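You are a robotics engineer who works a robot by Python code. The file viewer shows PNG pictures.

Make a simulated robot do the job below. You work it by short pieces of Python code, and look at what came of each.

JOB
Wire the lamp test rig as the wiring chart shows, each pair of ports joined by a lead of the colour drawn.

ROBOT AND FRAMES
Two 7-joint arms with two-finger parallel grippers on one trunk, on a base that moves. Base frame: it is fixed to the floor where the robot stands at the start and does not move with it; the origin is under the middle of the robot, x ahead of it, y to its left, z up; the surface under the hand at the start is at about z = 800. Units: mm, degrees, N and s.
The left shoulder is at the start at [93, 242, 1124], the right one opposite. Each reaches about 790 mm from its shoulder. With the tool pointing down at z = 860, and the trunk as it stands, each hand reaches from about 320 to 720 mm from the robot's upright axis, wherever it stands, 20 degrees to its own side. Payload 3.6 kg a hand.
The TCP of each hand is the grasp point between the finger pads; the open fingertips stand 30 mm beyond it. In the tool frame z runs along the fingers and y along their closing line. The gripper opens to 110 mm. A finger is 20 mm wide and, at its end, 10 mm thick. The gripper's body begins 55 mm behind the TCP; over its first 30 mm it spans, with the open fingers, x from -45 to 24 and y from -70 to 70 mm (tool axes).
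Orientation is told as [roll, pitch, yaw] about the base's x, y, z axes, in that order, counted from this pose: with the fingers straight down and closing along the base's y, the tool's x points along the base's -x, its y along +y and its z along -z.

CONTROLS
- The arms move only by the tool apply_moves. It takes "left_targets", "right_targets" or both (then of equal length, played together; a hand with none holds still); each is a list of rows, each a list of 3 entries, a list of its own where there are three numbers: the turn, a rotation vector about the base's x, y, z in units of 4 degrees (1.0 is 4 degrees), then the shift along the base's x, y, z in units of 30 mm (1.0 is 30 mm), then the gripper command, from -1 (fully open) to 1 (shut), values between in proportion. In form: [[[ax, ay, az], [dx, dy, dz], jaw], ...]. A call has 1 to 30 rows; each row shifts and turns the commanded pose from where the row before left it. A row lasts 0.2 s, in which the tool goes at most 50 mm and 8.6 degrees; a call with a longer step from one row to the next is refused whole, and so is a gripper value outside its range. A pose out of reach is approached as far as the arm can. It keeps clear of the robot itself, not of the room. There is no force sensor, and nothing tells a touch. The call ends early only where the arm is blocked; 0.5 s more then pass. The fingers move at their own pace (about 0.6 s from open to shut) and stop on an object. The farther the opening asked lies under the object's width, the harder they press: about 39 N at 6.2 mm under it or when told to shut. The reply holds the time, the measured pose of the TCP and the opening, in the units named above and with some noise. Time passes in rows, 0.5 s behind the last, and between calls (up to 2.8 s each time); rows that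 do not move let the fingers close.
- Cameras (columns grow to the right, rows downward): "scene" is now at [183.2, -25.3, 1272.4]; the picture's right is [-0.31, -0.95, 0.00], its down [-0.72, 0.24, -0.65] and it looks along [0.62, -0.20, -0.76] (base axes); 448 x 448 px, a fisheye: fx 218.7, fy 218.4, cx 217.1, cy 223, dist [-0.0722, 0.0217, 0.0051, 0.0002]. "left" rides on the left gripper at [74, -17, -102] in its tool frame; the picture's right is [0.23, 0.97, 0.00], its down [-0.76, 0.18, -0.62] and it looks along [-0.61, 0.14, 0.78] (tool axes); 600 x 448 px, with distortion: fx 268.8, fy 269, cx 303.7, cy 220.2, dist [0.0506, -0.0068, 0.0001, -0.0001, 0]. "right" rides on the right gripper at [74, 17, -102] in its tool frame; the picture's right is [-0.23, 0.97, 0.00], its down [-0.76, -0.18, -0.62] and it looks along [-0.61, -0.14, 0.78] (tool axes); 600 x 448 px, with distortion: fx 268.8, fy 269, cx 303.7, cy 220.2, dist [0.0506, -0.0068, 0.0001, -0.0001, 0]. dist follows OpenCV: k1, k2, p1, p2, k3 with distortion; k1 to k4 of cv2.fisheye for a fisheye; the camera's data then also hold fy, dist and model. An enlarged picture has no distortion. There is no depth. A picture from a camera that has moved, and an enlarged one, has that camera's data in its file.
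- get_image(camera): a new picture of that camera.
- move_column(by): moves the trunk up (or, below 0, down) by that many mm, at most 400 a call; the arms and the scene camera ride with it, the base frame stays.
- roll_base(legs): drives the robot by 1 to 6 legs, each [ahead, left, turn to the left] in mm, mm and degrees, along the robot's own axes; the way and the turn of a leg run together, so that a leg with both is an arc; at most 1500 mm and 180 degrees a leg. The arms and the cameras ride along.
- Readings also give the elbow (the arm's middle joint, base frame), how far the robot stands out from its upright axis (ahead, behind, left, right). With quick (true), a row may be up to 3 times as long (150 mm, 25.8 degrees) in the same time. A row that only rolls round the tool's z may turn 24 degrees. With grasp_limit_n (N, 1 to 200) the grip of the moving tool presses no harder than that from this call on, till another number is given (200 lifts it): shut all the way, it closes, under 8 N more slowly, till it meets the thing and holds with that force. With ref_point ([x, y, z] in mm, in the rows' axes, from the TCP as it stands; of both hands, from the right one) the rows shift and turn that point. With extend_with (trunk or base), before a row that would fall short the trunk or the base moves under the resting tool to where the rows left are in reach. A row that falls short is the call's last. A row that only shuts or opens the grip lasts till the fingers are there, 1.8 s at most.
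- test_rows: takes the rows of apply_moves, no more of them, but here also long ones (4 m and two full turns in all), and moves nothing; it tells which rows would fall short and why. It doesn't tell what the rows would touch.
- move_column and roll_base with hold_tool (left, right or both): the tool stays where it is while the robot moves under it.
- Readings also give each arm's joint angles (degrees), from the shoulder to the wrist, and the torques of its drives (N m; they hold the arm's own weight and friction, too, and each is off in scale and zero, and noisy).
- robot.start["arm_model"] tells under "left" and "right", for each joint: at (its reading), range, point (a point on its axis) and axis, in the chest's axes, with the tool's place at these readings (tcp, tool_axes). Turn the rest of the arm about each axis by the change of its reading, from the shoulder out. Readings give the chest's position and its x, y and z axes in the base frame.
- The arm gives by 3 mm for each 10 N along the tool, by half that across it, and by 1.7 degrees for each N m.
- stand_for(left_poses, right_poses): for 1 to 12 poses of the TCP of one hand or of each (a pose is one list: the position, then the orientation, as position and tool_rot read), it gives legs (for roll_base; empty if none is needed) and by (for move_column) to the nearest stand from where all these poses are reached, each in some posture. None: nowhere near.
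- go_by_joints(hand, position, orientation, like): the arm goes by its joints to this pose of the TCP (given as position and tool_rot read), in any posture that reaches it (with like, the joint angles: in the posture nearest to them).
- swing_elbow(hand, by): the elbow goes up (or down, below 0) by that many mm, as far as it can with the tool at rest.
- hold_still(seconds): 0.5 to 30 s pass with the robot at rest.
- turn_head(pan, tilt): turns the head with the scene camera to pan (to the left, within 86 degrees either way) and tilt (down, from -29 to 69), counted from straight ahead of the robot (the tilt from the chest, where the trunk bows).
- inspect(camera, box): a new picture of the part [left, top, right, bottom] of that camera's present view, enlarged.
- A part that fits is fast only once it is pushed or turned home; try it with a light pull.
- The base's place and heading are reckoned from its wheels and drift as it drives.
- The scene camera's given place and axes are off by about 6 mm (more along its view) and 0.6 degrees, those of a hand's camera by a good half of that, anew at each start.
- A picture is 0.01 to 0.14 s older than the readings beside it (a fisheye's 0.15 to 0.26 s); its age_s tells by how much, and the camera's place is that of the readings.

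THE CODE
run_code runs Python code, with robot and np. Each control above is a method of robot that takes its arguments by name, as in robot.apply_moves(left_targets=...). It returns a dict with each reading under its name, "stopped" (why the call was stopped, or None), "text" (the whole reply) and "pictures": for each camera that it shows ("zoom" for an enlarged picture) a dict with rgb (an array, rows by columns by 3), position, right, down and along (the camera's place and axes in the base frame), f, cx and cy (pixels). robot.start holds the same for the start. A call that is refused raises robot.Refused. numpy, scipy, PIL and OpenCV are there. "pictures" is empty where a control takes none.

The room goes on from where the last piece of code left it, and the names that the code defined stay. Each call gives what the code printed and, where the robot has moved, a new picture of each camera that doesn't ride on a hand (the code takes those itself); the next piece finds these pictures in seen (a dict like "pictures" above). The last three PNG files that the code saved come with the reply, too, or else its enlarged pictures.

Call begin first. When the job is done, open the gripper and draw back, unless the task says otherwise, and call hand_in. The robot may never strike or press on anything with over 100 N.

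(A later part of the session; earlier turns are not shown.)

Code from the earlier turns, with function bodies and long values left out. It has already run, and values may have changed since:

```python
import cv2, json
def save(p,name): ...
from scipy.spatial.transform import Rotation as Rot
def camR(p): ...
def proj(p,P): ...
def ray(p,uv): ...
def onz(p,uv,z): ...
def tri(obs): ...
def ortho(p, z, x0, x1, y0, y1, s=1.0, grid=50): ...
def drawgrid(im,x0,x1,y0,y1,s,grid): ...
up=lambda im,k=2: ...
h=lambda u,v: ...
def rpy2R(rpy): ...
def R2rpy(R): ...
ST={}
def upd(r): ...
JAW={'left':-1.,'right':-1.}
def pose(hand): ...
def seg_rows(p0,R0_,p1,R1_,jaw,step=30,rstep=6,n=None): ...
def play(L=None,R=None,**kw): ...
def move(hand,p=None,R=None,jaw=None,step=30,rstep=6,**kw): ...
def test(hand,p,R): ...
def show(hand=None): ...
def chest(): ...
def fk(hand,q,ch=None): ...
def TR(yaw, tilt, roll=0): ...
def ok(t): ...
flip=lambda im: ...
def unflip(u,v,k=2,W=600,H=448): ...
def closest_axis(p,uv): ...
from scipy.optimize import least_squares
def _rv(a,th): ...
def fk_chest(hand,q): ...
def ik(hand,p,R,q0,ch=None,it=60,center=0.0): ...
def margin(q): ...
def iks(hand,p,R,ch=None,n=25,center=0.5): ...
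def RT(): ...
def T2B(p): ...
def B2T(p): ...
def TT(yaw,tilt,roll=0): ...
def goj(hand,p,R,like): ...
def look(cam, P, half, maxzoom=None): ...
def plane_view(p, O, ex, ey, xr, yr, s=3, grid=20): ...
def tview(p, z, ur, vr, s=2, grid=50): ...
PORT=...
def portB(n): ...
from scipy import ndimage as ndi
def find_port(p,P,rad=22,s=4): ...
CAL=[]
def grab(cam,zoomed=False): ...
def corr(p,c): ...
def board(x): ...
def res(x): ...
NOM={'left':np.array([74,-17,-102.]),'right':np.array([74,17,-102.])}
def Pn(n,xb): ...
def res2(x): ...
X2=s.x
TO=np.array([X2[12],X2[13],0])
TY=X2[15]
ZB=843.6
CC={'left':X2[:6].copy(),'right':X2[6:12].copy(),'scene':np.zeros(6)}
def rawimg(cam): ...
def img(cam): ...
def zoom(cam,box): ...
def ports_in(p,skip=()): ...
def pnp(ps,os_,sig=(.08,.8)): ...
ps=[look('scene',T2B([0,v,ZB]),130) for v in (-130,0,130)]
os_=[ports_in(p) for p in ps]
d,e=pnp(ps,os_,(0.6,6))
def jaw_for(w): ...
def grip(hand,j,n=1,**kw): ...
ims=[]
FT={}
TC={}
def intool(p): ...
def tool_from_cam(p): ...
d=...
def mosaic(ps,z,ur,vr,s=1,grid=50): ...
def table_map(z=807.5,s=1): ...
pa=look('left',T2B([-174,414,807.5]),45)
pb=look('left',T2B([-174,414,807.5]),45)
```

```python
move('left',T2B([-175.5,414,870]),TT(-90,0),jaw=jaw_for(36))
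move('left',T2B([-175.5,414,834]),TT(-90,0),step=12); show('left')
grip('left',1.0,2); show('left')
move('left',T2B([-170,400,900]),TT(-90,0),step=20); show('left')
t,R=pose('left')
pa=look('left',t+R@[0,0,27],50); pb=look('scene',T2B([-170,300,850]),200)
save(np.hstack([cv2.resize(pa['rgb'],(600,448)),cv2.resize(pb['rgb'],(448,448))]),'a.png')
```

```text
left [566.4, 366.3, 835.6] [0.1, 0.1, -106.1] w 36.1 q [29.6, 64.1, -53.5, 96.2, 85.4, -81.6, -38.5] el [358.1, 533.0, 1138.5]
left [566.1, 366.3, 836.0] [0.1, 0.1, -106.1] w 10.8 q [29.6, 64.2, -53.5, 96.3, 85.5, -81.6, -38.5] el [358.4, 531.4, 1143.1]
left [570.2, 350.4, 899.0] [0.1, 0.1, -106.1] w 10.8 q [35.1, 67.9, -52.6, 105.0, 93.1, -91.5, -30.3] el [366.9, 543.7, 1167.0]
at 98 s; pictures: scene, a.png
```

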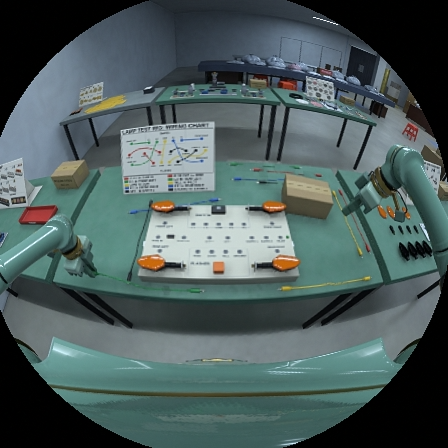

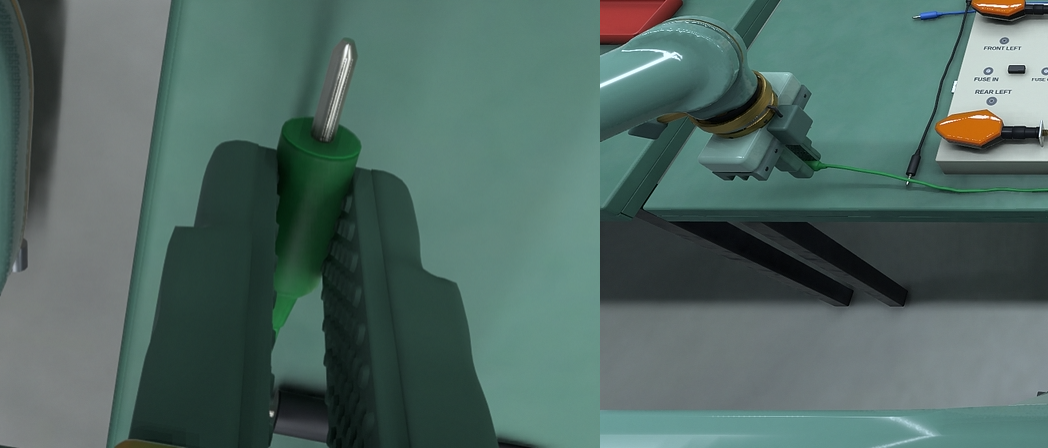

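```python
def path(hand,wps,jaw=None,step=30,rstep=6,**kw):
    p0,R0_=pose(hand); rows=[]
    if jaw is not None: JAW[hand]=jaw
    for p,R in wps:
        rows+=seg_rows(p0,R0_,p,R,JAW[hand],step,rstep); p0,R0_=np.asarray(p,float),R
    return play(**{hand[0].upper():rows},**kw)
path('left',[(T2B([-170,330,1020]),TT(-90,10)),(T2B([-165,220,1130]),TT(-85,20)),(T2B([-150,140,1200]),TT(-80,30)),(T2B([-120,140,1290]),TT(-80,30))],step=20)
show('left')
move('right',T2B([-120,-150,1000]),TT(85,40),jaw=jaw_for(60))
upd(robot.hold_still(seconds=2))
pb=look('scene',T2B([-120,80,1100]),280); pa=img('right')
save(np.hstack([flip(pa['rgb']),cv2.resize(pb['rgb'],(448,448))]),'a.png')
```

```text
left [545.2, 87.6, 1291.5] [-0.5, -30.1, -95.7] w 10.8 q [94.0, 42.3, -54.2, 105.8, 146.4, -116.2, 27.7] el [497.2, 413.7, 1288.3]
at 108 s; pictures: scene, a.png
```

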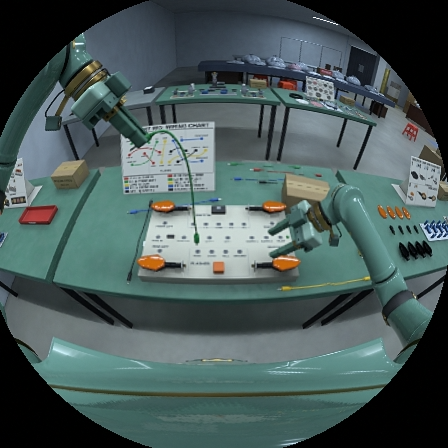

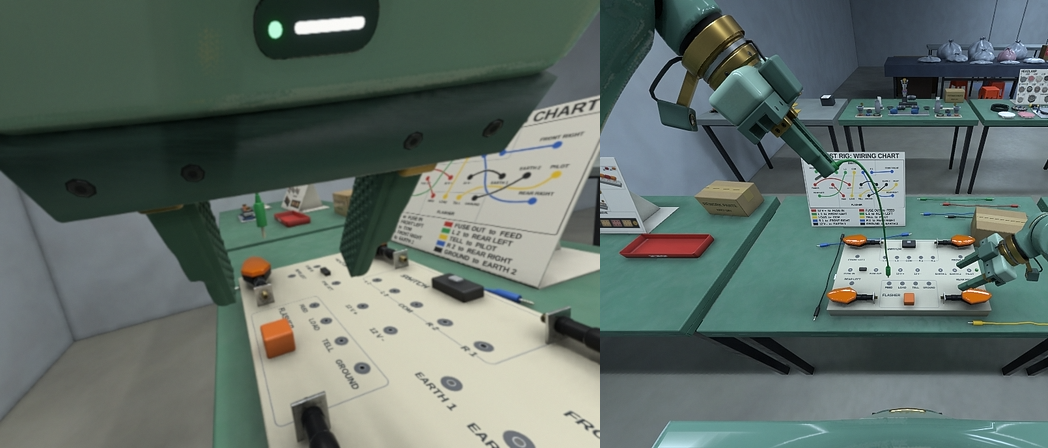

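```python
LB,RB,LP,RP=30.,6.5,17.,2.0
def colmap(rgb,col):
    f=cv2.GaussianBlur(rgb,(0,0),0.8).astype(np.float32)+4; r,g,b=f[...,0],f[...,1],f[...,2]; mx=f.max(2)
    sg=lambda x,a,b_: np.clip((x-a)/(b_-a),0,1)
    if col=='green': return sg((g-np.maximum(r,b))/g,0.2,0.38)
    if col=='red': return sg((r-np.maximum(g,b))/r,0.25,0.5)*sg((g-b)/r,0.25,0.12)
    if col=='blue': return sg((b-np.maximum(r,g))/b,0.2,0.38)
    if col=='yellow': return sg((np.minimum(r,g)-b)/mx,0.25,0.45)*sg(g/r,0.62,0.75)
    if col=='black': return sg(mx,95,65)*sg((g-r)/g,0.3,0.18)*sg((r-b)/mx,0.3,0.15)
def samp(im,uv):
    sh=uv.shape[:-1]; u=np.nan_to_num(uv.reshape(-1,2),nan=-50)
    if im.ndim==2: return ndi.map_coordinates(im,[u[:,1],u[:,0]],order=1,cval=0).reshape(sh)
    return np.stack([ndi.map_coordinates(im[...,k],[u[:,1],u[:,0]],order=1,mode='nearest') for k in range(3)],-1).reshape(sh+(3,))
unit=lambda v: np.asarray(v,float)/np.linalg.norm(v,axis=-1,keepdims=True)
def coarse(ps,col,Fs,a):
    # Fs: candidates of front-face centre ; returns scores
    tot=[]
    for p in ps:
        m=colmap(p['rgb'],col); vd=unit(Fs.mean(0)-p['position']); n=unit(np.cross(a,vd)); sn=np.linalg.norm(np.cross(a,vd)); ex=(RB*abs(a@vd)+3)/sn
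        ins=np.array([a*s+n*w for s in (-2,-8,-15,-22,-27) for w in (-4.5,0,4.5)])
        outs=np.array([a*s+n*w for s in (-3,-15,-27) for w in (-9,9)]+[a*ex+n*w for w in (-5,-3,3,5)]+[a*(-LB-ex)+n*w for w in (-6,6)])
        tot.append(samp(m,proj(p,Fs[:,None]+ins)).mean(1)-0.8*samp(m,proj(p,Fs[:,None]+outs)).mean(1))
    tot=np.array(tot); return tot.mean(0)*0.5+tot.min(0)*0.5
def grid3(c,half,st):
    g=np.meshgrid(*[np.arange(-h_,h_+.01,st) if h_>0 else np.zeros(1) for h_ in half],indexing='ij'); return np.asarray(c)+np.stack(g,-1).reshape(-1,3)
def edge_pts(p,F,a,smin=-27,rear=True):
    # points on the outline and outward normals (3D), kind 0 body side, 1 rim, 2 pin, 3 tip, 4 rear
    vd=unit(F-p['position']); n=unit(np.cross(a,vd)); m=np.cross(n,a); P=[];N=[];K=[]   # m: across the axis, away from camera
    for s in np.arange(-1.5,smin-.1,-1.5):
        C=F+a*s; v=C-p['position']; vp=v-a*(v@a); d=np.linalg.norm(vp); k=RB/d
        for sg in(-1,1): P.append(C+RB*(sg*n*np.sqrt(1-k*k)-unit(vp)*k)); N.append(sg*n); K.append(0)
    sgn=1 if a@vd<0 else -1    # face seen: far half of rim is the outline
    for th in (-65,-55,-45,-35,35,45,55,65):
        t=np.radians(th); e=n*np.sin(t)+sgn*m*np.cos(t); P.append(F+RB*e); tg=np.cross(a,e); nn=unit(np.cross(tg,vd)); nn*=np.sign(nn@(e+a*0.3)); N.append(nn); K.append(1)
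    s0=RB*abs(a@vd)/np.linalg.norm(np.cross(a,vd))+1
    for s in np.arange(min(s0,11),14.1,1.0):
        for sg in(-1,1): P.append(F+a*s+sg*n*RP); N.append(sg*n); K.append(2)
    return np.array(P),np.array(N),np.array(K)
def draw_plug(p,F,a,colr=(255,0,255),im=None):
    im=p['rgb'].copy() if im is None else im; P,N,K=edge_pts(p,F,a,-30)
    for uv in proj(p,P):
        if np.all(np.isfinite(uv)): cv2.circle(im,tuple(np.round(uv*8).astype(int)),8,colr,-1,cv2.LINE_AA,3)
    uv=proj(p,F+a*LP)
    if np.all(np.isfinite(uv)): cv2.drawMarker(im,tuple(np.round(uv).astype(int)),(255,0,0),cv2.MARKER_CROSS,9,1)
    return im
def fit_plug(ps,F,a,smin=-27,prior=None,ranges=(2.5,1.5,1.0,0.7),col=None):
    F=np.array(F,float); a=unit(a)
    ims=[cv2.GaussianBlur(p['rgb'],(0,0),0.7).astype(np.float32) for p in ps]
    smins=smin if isinstance(smin,(list,tuple)) else [smin]*len(ps)
    for rg in ranges:
        obs=[]
        for p,im,sm in zip(ps,ims,smins):
            P,N,K=edge_pts(p,F,a,sm); mmpx=np.linalg.norm(F-p['position'])/p['f']; dl=max(0.25,mmpx*1.0)
            uv=proj(p,P); nu=unit(proj(p,P+N*0.1)-uv); ts=np.arange(-rg,rg+1e-6,0.05)
            A=samp(im,uv[:,None]+nu[:,None]*((ts-dl)/mmpx)[None,:,None]); Bq=samp(im,uv[:,None]+nu[:,None]*((ts+dl)/mmpx)[None,:,None])
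            g=np.linalg.norm(np.log(A+12)-np.log(Bq+12),axis=2)
            gw=g*np.exp(-0.5*(ts/(rg*1.0))**2); j=gw.argmax(1); tt=[]
            for gi,ji in zip(g,j):
                w=np.clip(gi-0.7*gi[ji],0,None)*(np.abs(ts-ts[ji])<2*dl); tt.append((w*ts).sum()/max(w.sum(),1e-9))
            tt=np.array(tt); st=g[np.arange(len(j)),j]; H,W=im.shape[:2]
            w=np.clip(st/0.3,0,1)*(j>0)*(j<len(ts)-1)*(uv[:,0]>3)*(uv[:,0]<W-3)*(uv[:,1]>3)*(uv[:,1]<H-3)*np.where(K==2,0.5,1)/max(0.12,mmpx*0.5)
            obs.append((p,uv+nu*(tt/mmpx)[:,None],nu,w,mmpx,sm,len(P),F.copy(),a.copy(),P))
        e1=unit(np.cross(a,[0.3,0.8,0.1])); e2=np.cross(a,e1)
        def f(x):
            R=Rot.from_rotvec(e1*x[3]/30+e2*x[4]/30).as_matrix(); out=[x*0.05]
            for p,uv,nu,w,mmpx,sm,n_,F0,a0,P in obs:
                out.append(((proj(p,(P-F0)@R.T+F0+x[:3])-uv)*nu).sum(1)*mmpx*w)
            if prior is not None: out.append(prior(F+x[:3],R@a))
            return np.nan_to_num(np.concatenate(out))
        s=least_squares(f,np.zeros(5),loss='cauchy',f_scale=1.5); x=s.x
        F=F+x[:3]; a=Rot.from_rotvec(e1*x[3]/30+e2*x[4]/30).as_matrix()@a
    return F,a,float(np.median(np.abs(s.fun[5:])))
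def crop(p,im,P,half,size=300):
    uv=proj(p,P); r=half/np.linalg.norm(P-p['position'])*p['f']
    M=np.array([[size/(2*r),0,size/2-uv[0]*size/(2*r)],[0,size/(2*r),size/2-uv[1]*size/(2*r)]]); o=cv2.warpAffine(im,M,(size,size),flags=cv2.INTER_CUBIC)
    return o if p['cam']=='scene' else flip(o)
def plug_pic(ps,F,a,half=36,size=300): return np.hstack([crop(p,draw_plug(p,F,a),F-a*8,half,size) for p in ps])
g=T2B([-115,55,960]); ps=[look('scene',g,110),look('right',g,80)]
Fs=grid3(g,(60,60,60),3); a=np.array([0,0,-1.]); sc=coarse(ps,'green',Fs,a); F=Fs[sc.argmax()]; print(B2T(F),sc.max())
F,a,e=fit_plug(ps,F,a); print(B2T(F),a@RT(),e)
save(plug_pic(ps,F,a,50,450),'a.png')
```

```text
[-109.23   56.65  969.  ] 0.94183576
[-108.44   56.97  970.38] [-0.01  0.06 -1.  ] 1.018954533062662
at 108 s; pictures: a.png
```

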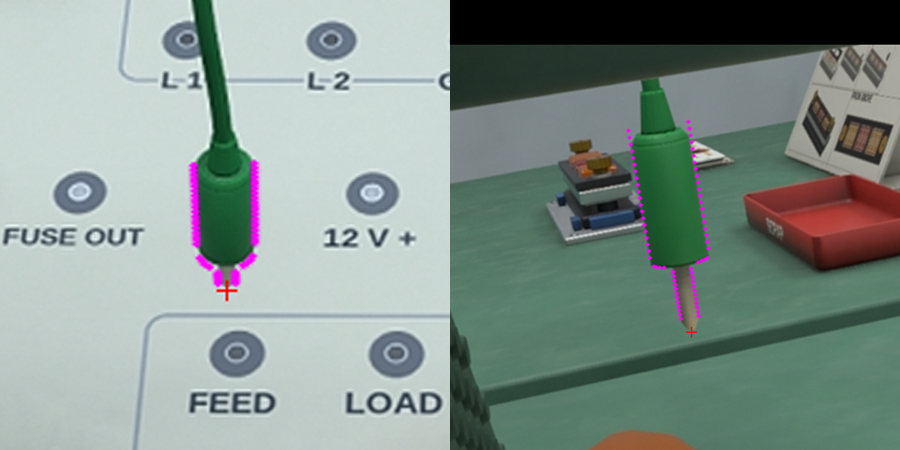

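```python
AL=35.; SG=22.; GZ=22.
DOWN=np.array([0,0,-1.])
def rot_between(a,b):
    a=unit(a);b=unit(b); v=np.cross(a,b); s=np.linalg.norm(v)
    return np.eye(3) if s<1e-9 else Rot.from_rotvec(v/s*np.arctan2(s,a@b)).as_matrix()
def grasp_pose(F,a,yaw,al=None):
    R=rot_between(DOWN,a)@TT(yaw,AL if al is None else al); return F-a*SG-R[:,2]*GZ,R
def move_from(hand,p0,R0_,p,R,jaw=None,step=30,rstep=6,**kw):
    if jaw is not None: JAW[hand]=jaw
    return play(**{hand[0].upper():seg_rows(p0,R0_,p,R,JAW[hand],step,rstep)},**kw)
def wait(s=0.5): return upd(robot.hold_still(seconds=s))
p,R=grasp_pose(F,a,80)
move('right',p-R[:,2]*50-unit(R[:,2]*[1,1,0])*25,R,jaw=jaw_for(50),step=25); wait(1)
for i in range(3):
    ps=[look('scene',F,60),look('right',F-a*8,50)]
    Fs=grid3(F,(10,10,10),1.5); sc=coarse(ps,'green',Fs,a); F=Fs[sc.argmax()]
    for RB in (6.5,6.25,6.0):
        F1,a1,e=fit_plug(ps,F,a); print(RB,B2T(F1),a1@RT(),e)
    F,a=F1,a1; wait(0.5)
save(plug_pic(ps,F,a,40,450),'a.png')
```

```text
6.5 [-108.1    55.31  969.99] [-0.01  0.05 -1.  ] 1.0427319305855978
6.25 [-108.17   55.1   969.86] [-0.01  0.05 -1.  ] 0.563045877089603
6.0 [-108.04   55.09  969.6 ] [-0.02  0.05 -1.  ] 0.8992091148416874
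6.5 [-108.15   55.18  970.07] [-0.02  0.04 -1.  ] 0.990085872263931
6.25 [-108.21   55.02  969.93] [-0.01  0.04 -1.  ] 0.5590438157723405
6.0 [-108.01   54.97  971.63] [-0.02  0.04 -1.  ] 0.8892159829588909
6.5 [-108.15   55.16  970.14] [-0.02  0.04 -1.  ] 0.968001770735997
6.25 [-108.21   55.01  970.  ] [-0.01  0.04 -1.  ] 0.555071237333588
6.0 [-108.09   54.98  969.74] [-0.03  0.04 -1.  ] 0.996520008739037
at 112 s; pictures: scene, a.png
```

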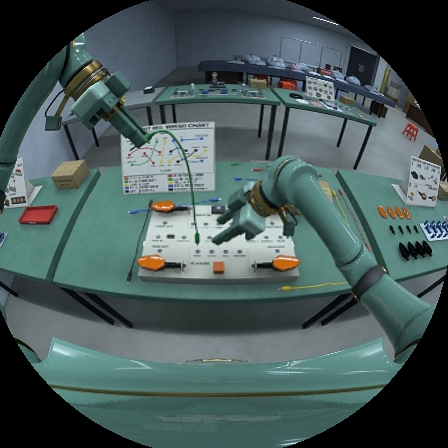

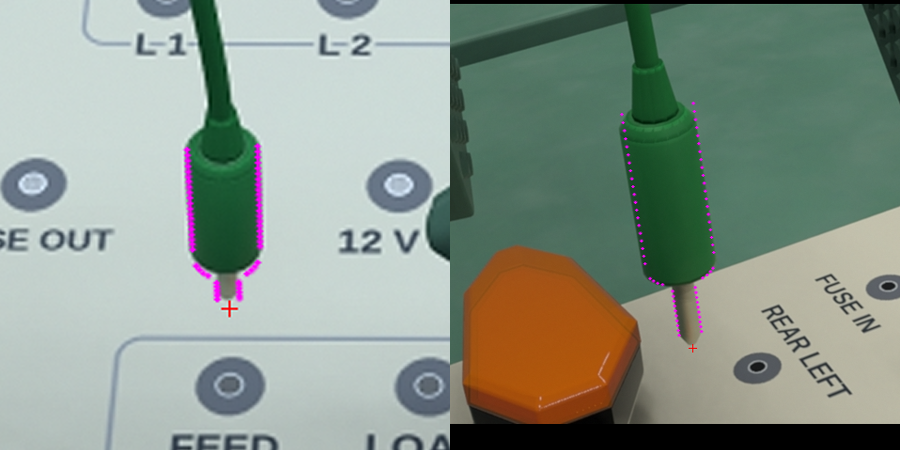

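```python
RB=6.25; LP=16.
F,a,e=fit_plug(ps,F,a)
t0,Rt=tool_from_cam(ps[1]); p,R=grasp_pose(F,a,80)
move_from('right',t0,Rt,p,R,step=15); grip('right',1.0,2); show('right')
aN=np.array([np.sin(np.radians(AL)),0,np.cos(np.radians(AL))]); FN=np.array([0,0,GZ])+aN*SG
def own_view(hand):
    return zoom(hand,OWNBOX[hand])
OWNBOX={}
for hd in ('left','right'):
    p_=intool(img(hd)); uv=proj(p_,FN+aN*4); OWNBOX[hd]=[uv[0]-60,uv[1]-45,uv[0]+60,uv[1]+45]
po=own_view('right'); t0,Rt=tool_from_cam(po); psn=look('scene',t0+Rt@FN,50)
def yprior(F,a): return np.array([(F[1]-0.5)/0.3,a[1]/0.01])
Ft,at,e=fit_plug([intool(po)],FN,aN,smin=-12,prior=yprior); print('own',Ft,at,np.degrees(np.arctan2(at[0],at[2])),e,'nominal',FN)
F2,a2,e=fit_plug([po,psn],t0+Rt@Ft,Rt@at,smin=[-12,-6]); print('two',Rt.T@(F2-t0),Rt.T@a2,e)
save(np.hstack([flip(cv2.resize(draw_plug(intool(po),Ft,at),(600,448))),crop(psn,draw_plug(psn,t0+Rt@Ft,Rt@at),F2,40,448)]),'a.png')
```

```text
right [531.1, -9.8, 1011.5] [1.6, -37.3, 63.0] w 11.2 q [42.9, 11.1, -45.0, 101.1, 85.7, -101.6, 10.2] el [266.9, -265.6, 1045.7]
own [15.48  0.6  38.66] [ 0.54 -0.    0.84] 32.598316380402316 0.2810067783463353 nominal [12.62  0.   40.02]
two [15.03  0.53 39.06] [ 0.46 -0.01  0.89] 0.35801646135345316
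at 114 s; pictures: scene, a.png
```

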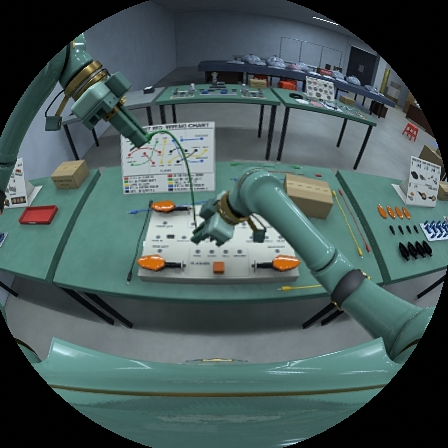

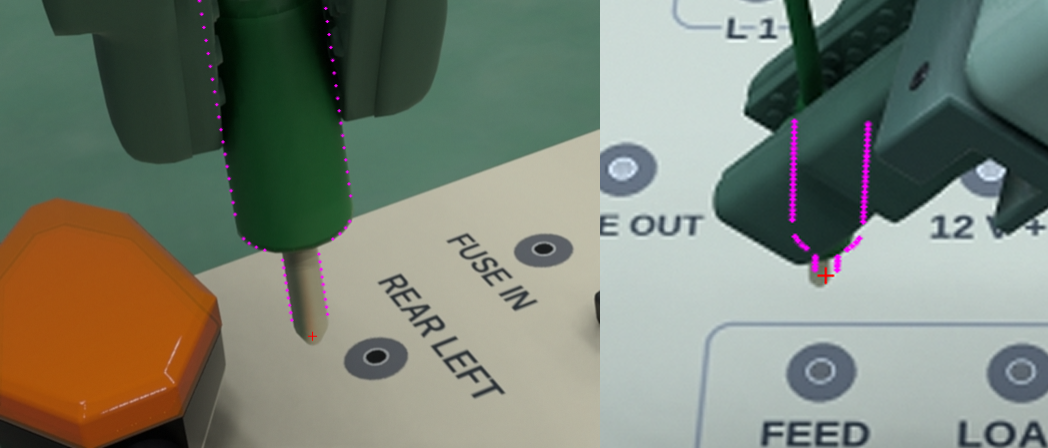

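```python
def path2(wps,step=30,rstep=6,jl=None,jr=None,**kw):
    # wps: list of (left (p,R) or None, right (p,R) or None)
    cur={'left':pose('left'),'right':pose('right')}; rows={'left':[],'right':[]}
    if jl is not None: JAW['left']=jl
    if jr is not None: JAW['right']=jr
    for wl,wr in wps:
        tg={'left':wl or cur['left'],'right':wr or cur['right']}
        n=max(len(seg_rows(*cur[h_],*tg[h_],0,step,rstep)) for h_ in tg)
        for h_ in tg: rows[h_]+=seg_rows(*cur[h_],*tg[h_],JAW[h_],n=n); cur[h_]=(np.asarray(tg[h_][0],float),tg[h_][1])
    return play(L=rows['left'],R=rows['right'],**kw)
W=lambda u,v,z,yaw,tilt,roll=0:(T2B([u,v,z]),TT(yaw,tilt,roll))
path2([(W(-115,140,1230,-80,35),W(-110,-40,1070,80,30)),(W(-110,140,1100,-80,45),W(-110,-55,1200,80,25)),(W(-105,70,1030,-80,55),W(-110,-55,1290,80,20))],step=25)
show(); wait(0.5)
pb=look('scene',T2B([-110,0,1150]),260)
t0,Rt=pose('right'); psn=look('scene',t0+Rt@FN,45); po=own_view('right')
save(np.hstack([cv2.resize(pb['rgb'],(448,448)),cv2.resize(psn['rgb'],(448,448))]),'a.png')
```

```text
left [541.4, 18.2, 1028.1] [-0.1, -54.9, -95.6] w 10.8 q [36.3, 34.6, -39.5, 109.3, 100.0, -74.0, -15.7] el [404.1, 408.1, 1060.1]
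right [502.9, -100.9, 1289.9] [-0.1, -19.8, 64.0] w 11.2 q [97.0, 24.0, -56.7, 97.1, 146.1, -130.8, 44.3] el [334.9, -348.6, 1311.1]
at 118 s; pictures: scene, a.png
```

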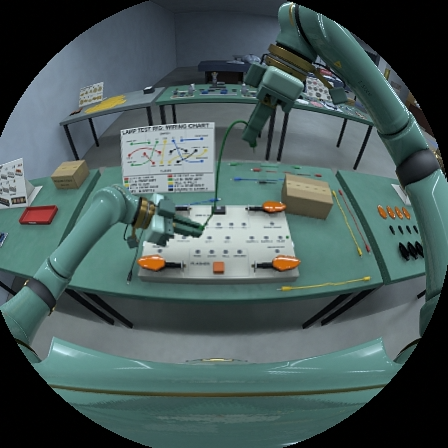

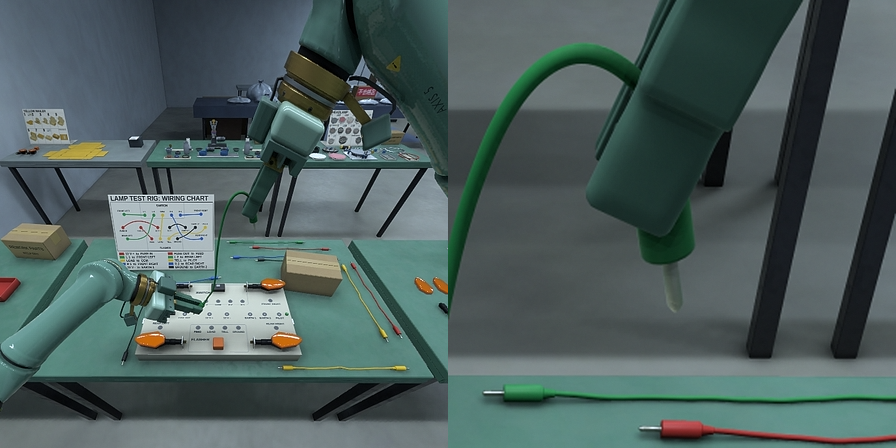

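```python
t0,Rt=tool_from_cam(po)
Ft,at,e=fit_plug([intool(po)],FN,aN,smin=-12,prior=yprior); print('own',Ft,at,np.degrees(np.arctan2(at[0],at[2])),e)
Ft0,at0,e=fit_plug([intool(po)],Ft,at,smin=-12); print('own free',Ft0,at0,np.degrees(np.arctan2(at0[0],at0[2])),e)
F2,a2,e=fit_plug([po,psn],t0+Rt@Ft,Rt@at,smin=[-12,-6]); a2t=Rt.T@a2; print('two',Rt.T@(F2-t0),a2t,np.degrees(np.arctan2(a2t[0],a2t[2])),e)
print('scene cam in tool',Rt.T@(psn['position']-t0))
q=dict(psn); q['rgb']=np.clip((psn['rgb']/255.)**0.7*330,0,255).astype(np.uint8)
A=plane_view(q,t0+Rt@[0,0.5,0],Rt[:,0],Rt[:,2],(-20,35),(5,62),9,5)
Bv=plane_view(q,t0+Rt@[0,-10,0],Rt[:,0],Rt[:,2],(-20,35),(5,62),9,5)
for P in (Ft,Ft+at*16): cv2.drawMarker(A,(int((P[0]+20)*9),int((P[2]-5)*9)),(255,0,0),cv2.MARKER_CROSS,12,1)
save(np.hstack([A,Bv]),'a.png')
```

```text
own [15.61  0.66 38.4 ] [ 0.55 -0.    0.84] 33.23536613054566 0.28843370500794785
own free [15.64  0.67 38.32] [ 0.55 -0.    0.84] 33.1436422268364 0.2626152200029529
two [15.92  0.63 39.24] [0.68 0.02 0.73] 42.962972227144924 0.4942365962074353
scene cam in tool [ -49.3   322.89 -124.48]
at 118 s; pictures: a.png
```

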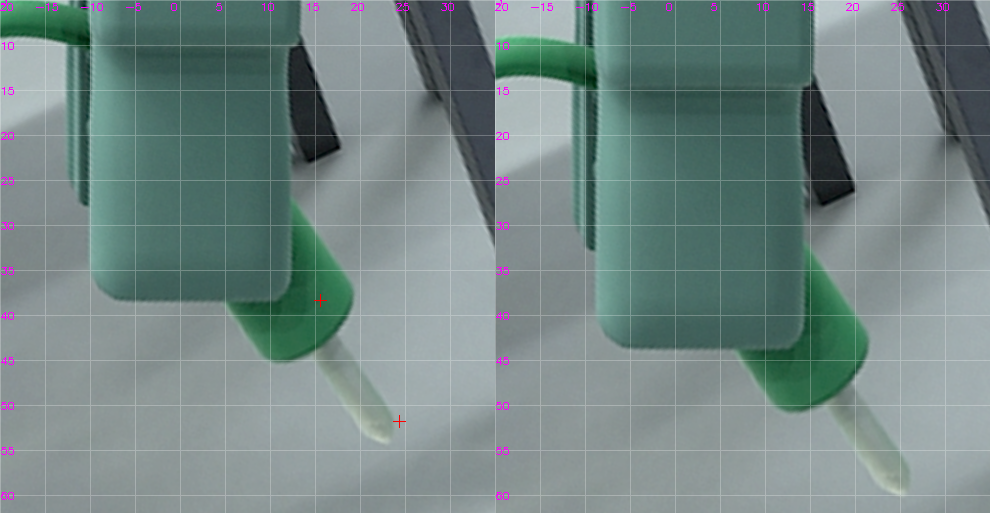

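```python
LP=17.
def find_hanging(hand,col,g,half=(50,50,50)):
    ps=[look('scene',g,max(half)*1.5+25),look(hand,g+[0,0,8],max(half)*1.2+30)]
    a=DOWN; Fs=grid3(g,half,3 if max(half)>20 else 1.5); sc=coarse(ps,col,Fs,a); F=Fs[sc.argmax()]
    Fs=grid3(F,(3,3,3),1); best=(-9,)
    for du in (-.24,-.12,0,.12,.24):
        for dv in (-.24,-.12,0,.12,.24):
            a=unit([du,dv,-1]); Fc=Fs+(a-DOWN)*15; s_=coarse(ps,col,Fc,a)-0.05*np.hypot(du,dv)
            if s_.max()>best[0]: best=(s_.max(),Fc[s_.argmax()],a)
    F,a,e=fit_plug(ps,best[1],best[2]); print('hang',hand,'score %.2f'%best[0],B2T(F),a@RT(),'e %.2f'%e)
    return F,a,ps,best[0],e
grip('left',jaw_for(50),2)
move('left',*W(-120,125,1070,-80,35),step=20); wait(1.5)
F,a,ps,sc,e=find_hanging('left','green',T2B([-105,20,985]))
save(plug_pic(ps,F,a,50,400),'a.png')
```

```text
hang left score 0.98 [-109.4    -0.5  1001.42] [-0.05 -0.28 -0.96] e 0.36
at 121 s; pictures: scene, a.png
```

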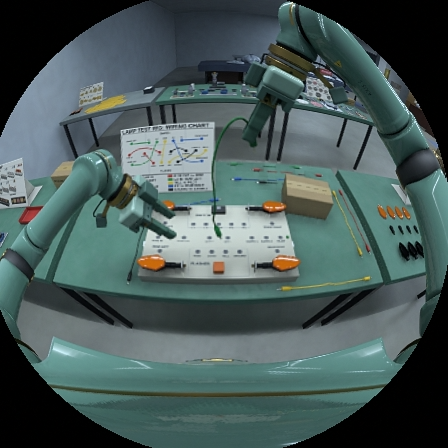

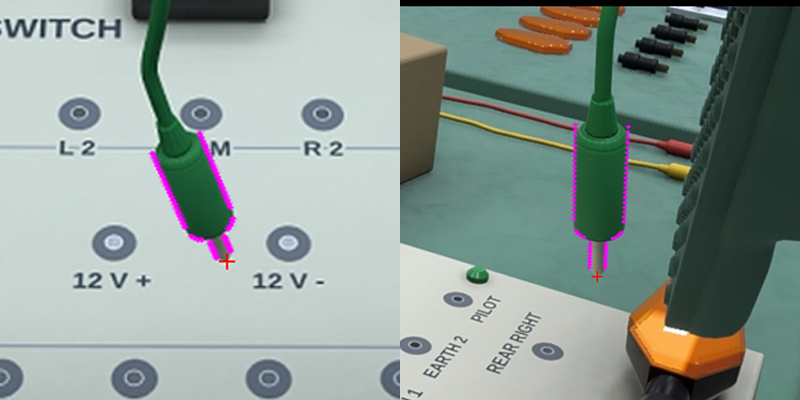

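```python
HELD={}
def in_hand(hand,col=None,init=None):
    po=own_view(hand); pt=intool(po)
    if init is None:
        best=(-9,)
        m=colmap(pt['rgb'],col); 
        for ang in (AL-10,AL-5,AL,AL+5,AL+10):
            a=np.array([np.sin(np.radians(ang)),0,np.cos(np.radians(ang))]); Fs=grid3(FN+[0,0.5,0],(7,0,7),0.5)
            P,N,K=edge_pts(pt,FN,a,-9); P=P-FN; s_=K<2; P,N,K=P[s_],N[s_],K[s_]; wt=np.where(K==1,2.,1.); wt/=wt.sum()
            sc=(samp(m,proj(pt,Fs[:,None]+P-N*0.6))-samp(m,proj(pt,Fs[:,None]+P+N*0.6)))@wt-0.002*abs(ang-AL)-0.003*np.linalg.norm(Fs-FN,axis=1)
            if sc.max()>best[0]: best=(sc.max(),Fs[sc.argmax()],a)
        init=best[1:]
    Ft,at,e=fit_plug([pt],init[0],init[1],smin=-12,prior=yprior,ranges=(2,1.2,0.8,0.6))
    print('in hand',hand,Ft,'ang %.1f'%np.degrees(np.arctan2(at[0],at[2])),'ay %.3f'%at[1],'tip',Ft+at*LP,'e %.2f'%e)
    HELD[hand]=(Ft,at); return pt
def own_pic(pt,hand,size=(400,300)): return flip(cv2.resize(draw_plug(pt,*HELD[hand]),size,interpolation=cv2.INTER_AREA))
def take_hanging(hand,col,F,a,yaw):
    p,R=grasp_pose(F,a,yaw)
    move(hand,p-R[:,2]*45-unit(R[:,2]*[1,1,0])*25,R,jaw=jaw_for(50),step=25); wait(0.5)
    F2,a2,ps,sc,e=find_hanging(hand,col,F,(9,9,9)); pic=plug_pic(ps,F2,a2,40,300)
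    if sc<0.55 or e>0.9 or np.linalg.norm(F2-F)>8: print('unsure, not grasping'); return False,pic
    t0,Rt=tool_from_cam(ps[1]); p,R=grasp_pose(F2,a2,yaw)
    move_from(hand,t0,Rt,p,R,step=15); grip(hand,1.0,2); show(hand)
    pt=in_hand(hand,col); return 9<ST[hand+'_width']<13,np.hstack([pic,own_pic(pt,hand)])
okk,pic=take_hanging('left','green',F,a,-80); save(pic,'a.png')
```

```text
hang left score 0.98 [-108.84   -0.49 1000.79] [-0.05 -0.28 -0.96] e 0.34
left [524.9, -27.6, 1036.3] [-8.8, -49.8, -89.6] w 11.4 q [44.5, 27.9, -46.5, 106.3, 99.0, -80.4, -2.0] el [432.8, 365.0, 1066.3]
in hand left [12.66 -0.11 38.03] ang 30.5 ay 0.007 tip [21.3  -0.   52.67] e 0.26
at 126 s; pictures: scene, a.png
```

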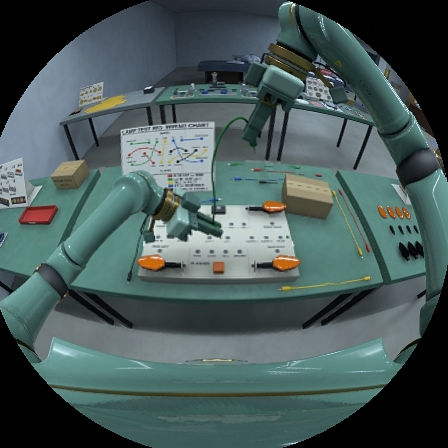

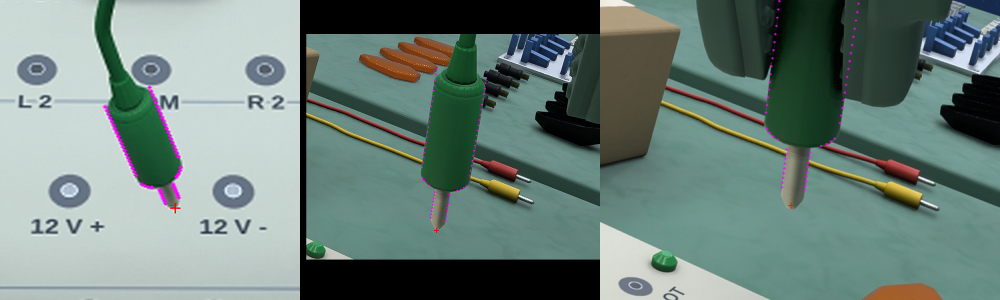

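```python
path2([(W(-110,90,1060,-70,35),W(-110,-70,1180,70,30)),(W(-110,90,1060,-60,31),W(-110,-90,1060,60,33))],step=25)
r=upd(robot.roll_base(legs=[[70,0,0]])); print(ST['robot x, y, heading'],r['stopped'])
def register(skip=()):
    global TO,TY
    ps=[look('scene',T2B([0,v,ZB]),130) for v in (-130,0,130)]; A=[];Bq=[]
    for p in ps:
        for n,uv in ports_in(p,skip).items(): A.append(PORT[n]); Bq.append(onz(p,uv,ZB)[:2])
    A=np.array(A,float);Bq=np.array(Bq)
    f=lambda x:(A@Rot.from_euler('z',x[2],degrees=True).as_matrix()[:2,:2].T+x[:2]-Bq).ravel()
    s=least_squares(f,[TO[0],TO[1],TY],loss='soft_l1',f_scale=0.3); print('register',len(A),'shift',s.x-[TO[0],TO[1],TY],'rms %.2f'%np.sqrt(np.mean(s.fun**2)))
    TO=np.array([s.x[0],s.x[1],0]); TY=s.x[2]
register(); print(B2T(pose('left')[0]),B2T(pose('right')[0]))
pb=look('scene',T2B([-40,0,1000]),220); save(up(pb['rgb'],1.5),'a.png')
```

```text
[165.9, 59.8, -15.9] None
register 32 shift [-0.79 -0.05 -0.03] rms 0.14
[ -40.82   88.89 1059.7 ] [ -37.29  -90.04 1060.9 ]
at 131 s; pictures: scene, a.png
```

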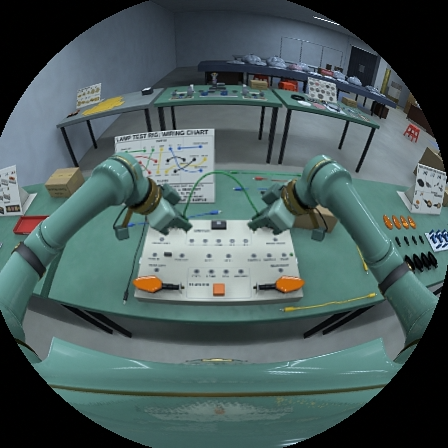

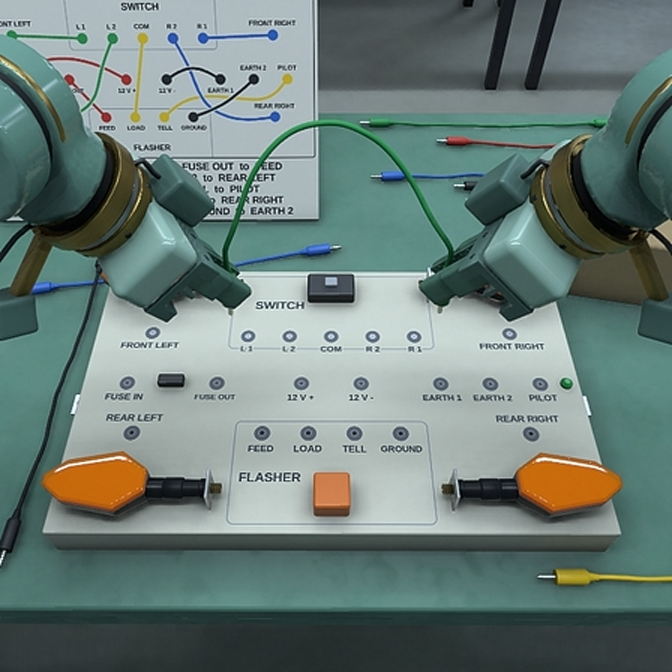

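```python
RD=7.6
def fit_port(p,P0,zsig=0.8,rd=None,search=5.0):
    rd=rd or RD
    g=cv2.GaussianBlur(p['rgb'],(0,0),0.7).astype(np.float32).mean(2)
    th=np.radians(np.arange(0,360,5)); E=np.stack([np.cos(th),np.sin(th),0*th],1); P=np.array(P0,float)
    Cs=grid3(P,(search,search,0),0.4)
    d=np.log(samp(g,proj(p,Cs[:,None]+E[::2]*(rd+0.7)))+10)-np.log(samp(g,proj(p,Cs[:,None]+E[::2]*(rd-0.7)))+10)
    P=Cs[np.clip(d,-0.1,0.4).mean(1).argmax()]
    for rg in (1.2,0.8):
        ts=np.arange(-rg,rg+.001,0.03); pr=samp(g,proj(p,P+E[:,None]*(rd+ts)[None,:,None]))
        lo=pr[:,:4].mean(1); hi=pr[:,-4:].mean(1); ratio=hi/np.maximum(lo,1)
        t=rg-((pr-lo[:,None])/np.maximum(hi-lo,1)[:,None]).mean(1)*2*rg
        good=(ratio>1.25)&(ratio<2.6)&(np.abs(t)<rg*0.75)
        if good.sum()>10: good&=(np.abs(np.log(lo/np.median(lo[good])+1e-9))<0.3)&(np.abs(np.log(hi/np.median(hi[good])+1e-9))<0.3)
        if good.sum()<14: return None,0,9
        uv=proj(p,P+E*(rd+t)[:,None])[good]; D=np.array([ray(p,u) for u in uv]); c=p['position']
        def f(x):
            X=c+D*((x[2]-c[2])/D[:,2])[:,None]; return np.r_[(np.linalg.norm(X-x,axis=1)-rd)/0.08,(x[2]-P0[2])/zsig]
        s=least_squares(f,P,loss='soft_l1',f_scale=1.0); P=s.x
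    return P,int(good.sum()),float(np.median(np.abs(s.fun[:-1]))*0.08)
# disc radius from the calibration pictures
rr=[]
for i,c in enumerate(CAL):
    if i%2==0: continue
    k=0 if c['cam']=='left' else 1; p=corr(c['p'],X2[6*k:6*k+6]+X2[22+6*(i//2):28+6*(i//2)])
    for n in c['o']:
        P0=Pn(n,X2[12:16]); d=np.linalg.norm(P0-p['position'])
        if d<260:
            P,ng,e=fit_port(p,P0,zsig=50,search=0.8)
            if P is not None and ng>60: rr.append((k,d,RD*(p['position'][2]-P0[2])/(p['position'][2]-P[2])))
rr=np.array(rr); print(len(rr),[ (np.median(rr[rr[:,0]==k,2]).round(3),rr[rr[:,0]==k,2].std().round(3)) for k in (0,1)])
def ins_pose(hand,name,yaw,hgt,off=(0,0)):
    Ft,at=HELD[hand]; R=TT(yaw,AL); R=rot_between(R@at,DOWN)@R
    return portB(name)+RT()@np.array([off[0],off[1],hgt])-R@(Ft+at*LP),R
path2([(ins_pose('left','FRONT LEFT',-60,120),ins_pose('right','L1',60,120,(0,-50))),(ins_pose('left','FRONT LEFT',-60,14),ins_pose('right','L1',60,70,(0,-50)))],step=25)
wait(0.5); show()
pt=in_hand('left',init=HELD['left']); pb=look('scene',T2B([50,110,900]),160)
save(np.hstack([own_pic(pt,'left',(600,448)),cv2.resize(pb['rgb'],(448,448))]),'a.png')
```

```text
43 [(np.float64(7.564), np.float64(0.026)), (np.float64(7.551), np.float64(0.033))]
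Traceback (most recent call last):
  File "code35", line 36, in <module>
    path2([(ins_pose('left','FRONT LEFT',-60,120),ins_pose('right','L1',60,120,(0,-50))),(ins_pose('left','FRONT LEFT',-60,14),ins_pose('right','L1',60,70,(0,-50)))],step=25)
                                                  ~~~~~~~~^^^^^^^^^^^^^^^^^^^^^^^^^^^^^
  File "code35", line 34, in ins_pose
    Ft,at=HELD[hand]; R=TT(yaw,AL); R=rot_between(R@at,DOWN)@R
          ~~~~^^^^^^
KeyError: 'right'
at 131 s; pictures: none, as the robot has not moved
```

```python
RD=7.555
in_hand('right','green'); in_hand('left','green')
path2([(ins_pose('left','FRONT LEFT',-60,120),ins_pose('right','L1',60,120,(0,-50))),(ins_pose('left','FRONT LEFT',-60,14),ins_pose('right','L1',60,70,(0,-50)))],step=25)
wait(0.5); show()
pt=in_hand('left',init=HELD['left']); pb=look('scene',T2B([50,110,900]),160)
save(np.hstack([own_pic(pt,'left',(600,448)),cv2.resize(pb['rgb'],(448,448))]),'a.png')
```

```text
in hand right [15.27  0.55 39.55] ang 34.6 ay 0.001 tip [24.92  0.57 53.55] e 0.42
in hand left [11.87  0.27 40.63] ang 33.5 ay -0.005 tip [21.25  0.18 54.81] e 0.27
left [731.9, 95.9, 915.2] [0.6, -33.5, -76.4] w 11.4 q [42.3, 36.8, -45.5, 84.7, 88.4, -74.2, -12.8] el [490.8, 392.7, 1083.6]
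right [682.5, -67.2, 971.7] [-0.2, -34.6, 44.5] w 11.2 q [47.9, 8.7, -47.3, 83.4, 70.2, -87.5, 13.2] el [356.0, -279.2, 1065.3]
in hand left [12.59  0.01 38.65] ang 32.6 ay 0.002 tip [21.75  0.04 52.96] e 0.36
at 134 s; pictures: scene, a.png
```

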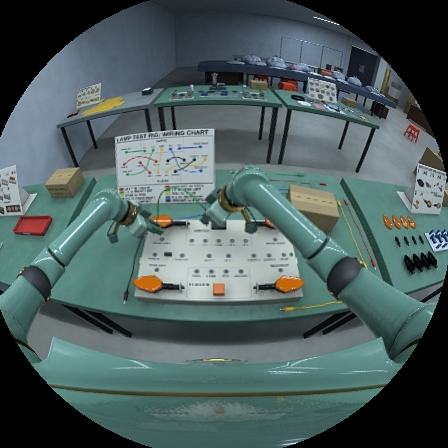

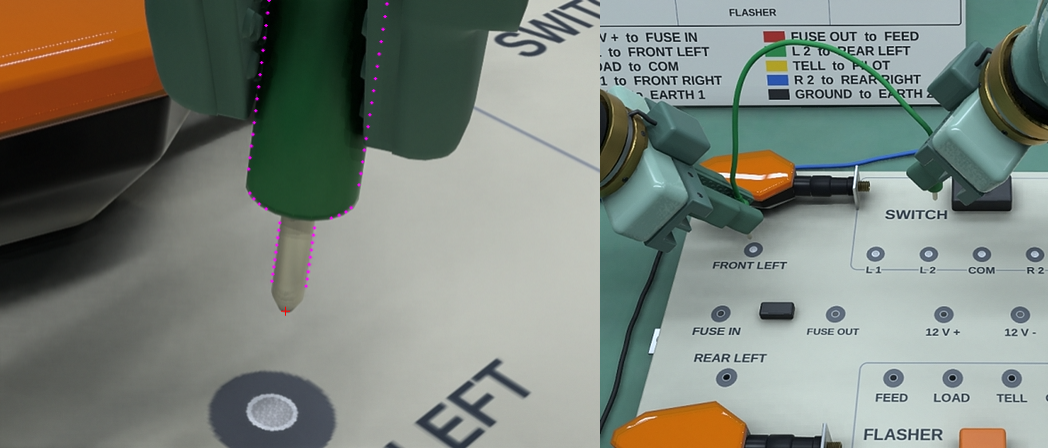

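```python
def anchor(p,name,zsig=0.8):
    P,ng,e=fit_port(p,portB(name),zsig)
    if P is None: print('  no port in',p['cam']); return None
    q=dict(p); q['position']=p['position']-(P-portB(name)); q['info']=(ng,round(e,3),((P-portB(name))@RT()).round(2)); return q
def own_view2(hand):
    b=OWNBOX[hand]; return zoom(hand,[b[0],b[1]-14,b[2],b[3]-14])
oth=lambda h_:'right' if h_=='left' else 'left'
def measure(hand,name,second=True,verbose=True):
    po=own_view2(hand); pa=anchor(po,name)
    if pa is None: return None
    Ft,at,e=fit_plug([intool(po)],*HELD[hand],smin=-10,prior=yprior,ranges=(1.5,0.8,0.6))
    t0,Rt=tool_from_cam(pa); F,a=t0+Rt@Ft,Rt@at; tip=(F+a*LP-portB(name))@RT()
    if verbose: print(' own',pa['info'],'tip',tip,'axis',a@RT(),'e %.2f'%e)
    ps=[pa]
    if second:
        p2=anchor(look(oth(hand) if second is True else second,portB(name)+[0,0,tip[2]/2+12],45),name)
        if p2 is not None:
            ps.append(p2); F,a,e=fit_plug(ps,F,a,smin=[-10,-7],ranges=(2,1.2,0.8,0.6)); tip=(F+a*LP-portB(name))@RT()
            if verbose: print(' two',p2['info'],'tip',tip,'axis',a@RT(),'e %.2f'%e)
    return dict(F=F,a=a,tip=tip,ps=ps,t0=t0,Rt=Rt,e=e)
def mpic(m,name,size=400,half=30):
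    o=[]
    for p in m['ps']:
        im=draw_plug(p,m['F'],m['a']); cv2.drawMarker(im,tuple(np.round(proj(p,portB(name))).astype(int)),(0,255,255),cv2.MARKER_CROSS,7,1)
        o.append(crop(p,im,portB(name)+[0,0,m['tip'][2]/2+12],half,size))
    return np.hstack(o)
m=measure('left','FRONT LEFT'); save(mpic(m,'FRONT LEFT',450),'a.png')
```

```text
own (72, 0.039, array([-0.88,  2.01,  1.62])) tip [ 1.31 -1.54 13.18] axis [ 0.02 -0.01 -1.  ] e 0.40
 two (72, 0.037, array([-1.47, -3.62,  1.43])) tip [ 0.34 -0.32 13.72] axis [-0.01  0.02 -1.  ] e 0.43
at 134 s; pictures: a.png
```

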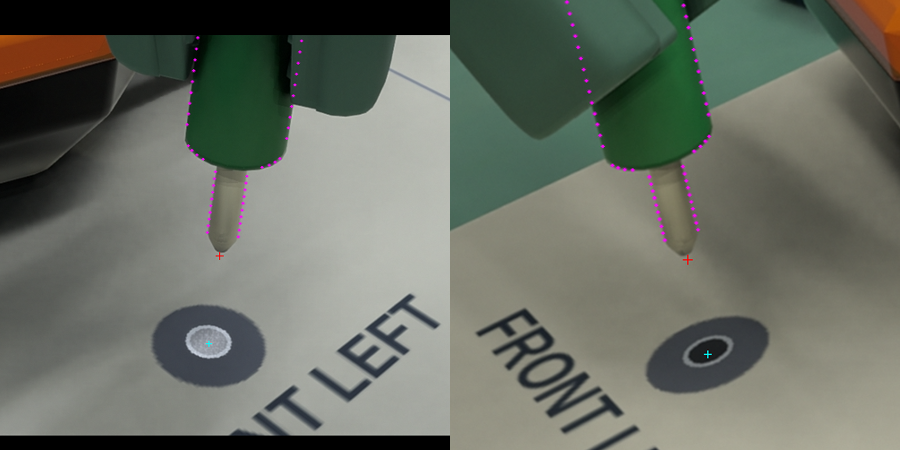

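```python
import inspect as _insp
LP=16.5
def edge_pts(p,F,a,smin=-27,rear=True):
    vd=unit(F-p['position']); n=unit(np.cross(a,vd)); m=np.cross(n,a); P=[];N=[];K=[]
    for s in np.arange(-1.5,smin-.1,-1.5):
        C=F+a*s; v=C-p['position']; vp=v-a*(v@a); d=np.linalg.norm(vp); k=RB/d
        for sg in(-1,1): P.append(C+RB*(sg*n*np.sqrt(1-k*k)-unit(vp)*k)); N.append(sg*n); K.append(0)
    sgn=1 if a@vd<0 else -1
    for th in (-62,-54,-46,-38,-30,30,38,46,54,62):
        t=np.radians(th); e=n*np.sin(t)+sgn*m*np.cos(t); P.append(F+(RB-0.1)*e); tg=np.cross(a,e); nn=unit(np.cross(tg,vd)); nn*=np.sign(nn@(e+a*0.3)); N.append(nn); K.append(1)
    s0=RB*abs(a@vd)/np.linalg.norm(np.cross(a,vd))+1
    for s in np.arange(min(s0,10),13.1,0.6):
        for sg in(-1,1): P.append(F+a*s+sg*n*RP); N.append(sg*n); K.append(3)
    return np.array(P),np.array(N),np.array(K)
def nudge(hand,dT,R=None,step=5,**kw):
    # relative move, given in rig axes
    return move_from(hand,np.zeros(3),np.eye(3),RT()@np.array(dT,float),np.eye(3) if R is None else R,step=step,**kw)
m=measure('left','FRONT LEFT'); nudge('left',np.array([0,0,2.5])-m['tip']); wait(0.5)
m=measure('left','FRONT LEFT'); save(mpic(m,'FRONT LEFT',450,20),'a.png')
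```

```text
own (72, 0.04, array([-0.89,  2.02,  1.63])) tip [ 2.68 -3.31 12.27] axis [ 0.02 -0.02 -1.  ] e 0.65
 two (72, 0.04, array([-1.42, -3.55,  1.36])) tip [ 3.74 -4.66 12.09] axis [ 0.06 -0.07 -1.  ] e 0.43
 own (66, 0.045, array([0.6 , 1.74, 2.74])) tip [-1.16  2.07  2.84] axis [ 0.02 -0.02 -1.  ] e 0.63
 two (72, 0.038, array([-1.46, -3.79,  1.49])) tip [ 0.94 -0.56  4.99] axis [ 0.17 -0.21 -0.96] e 0.45
at 135 s; pictures: scene, a.png
```

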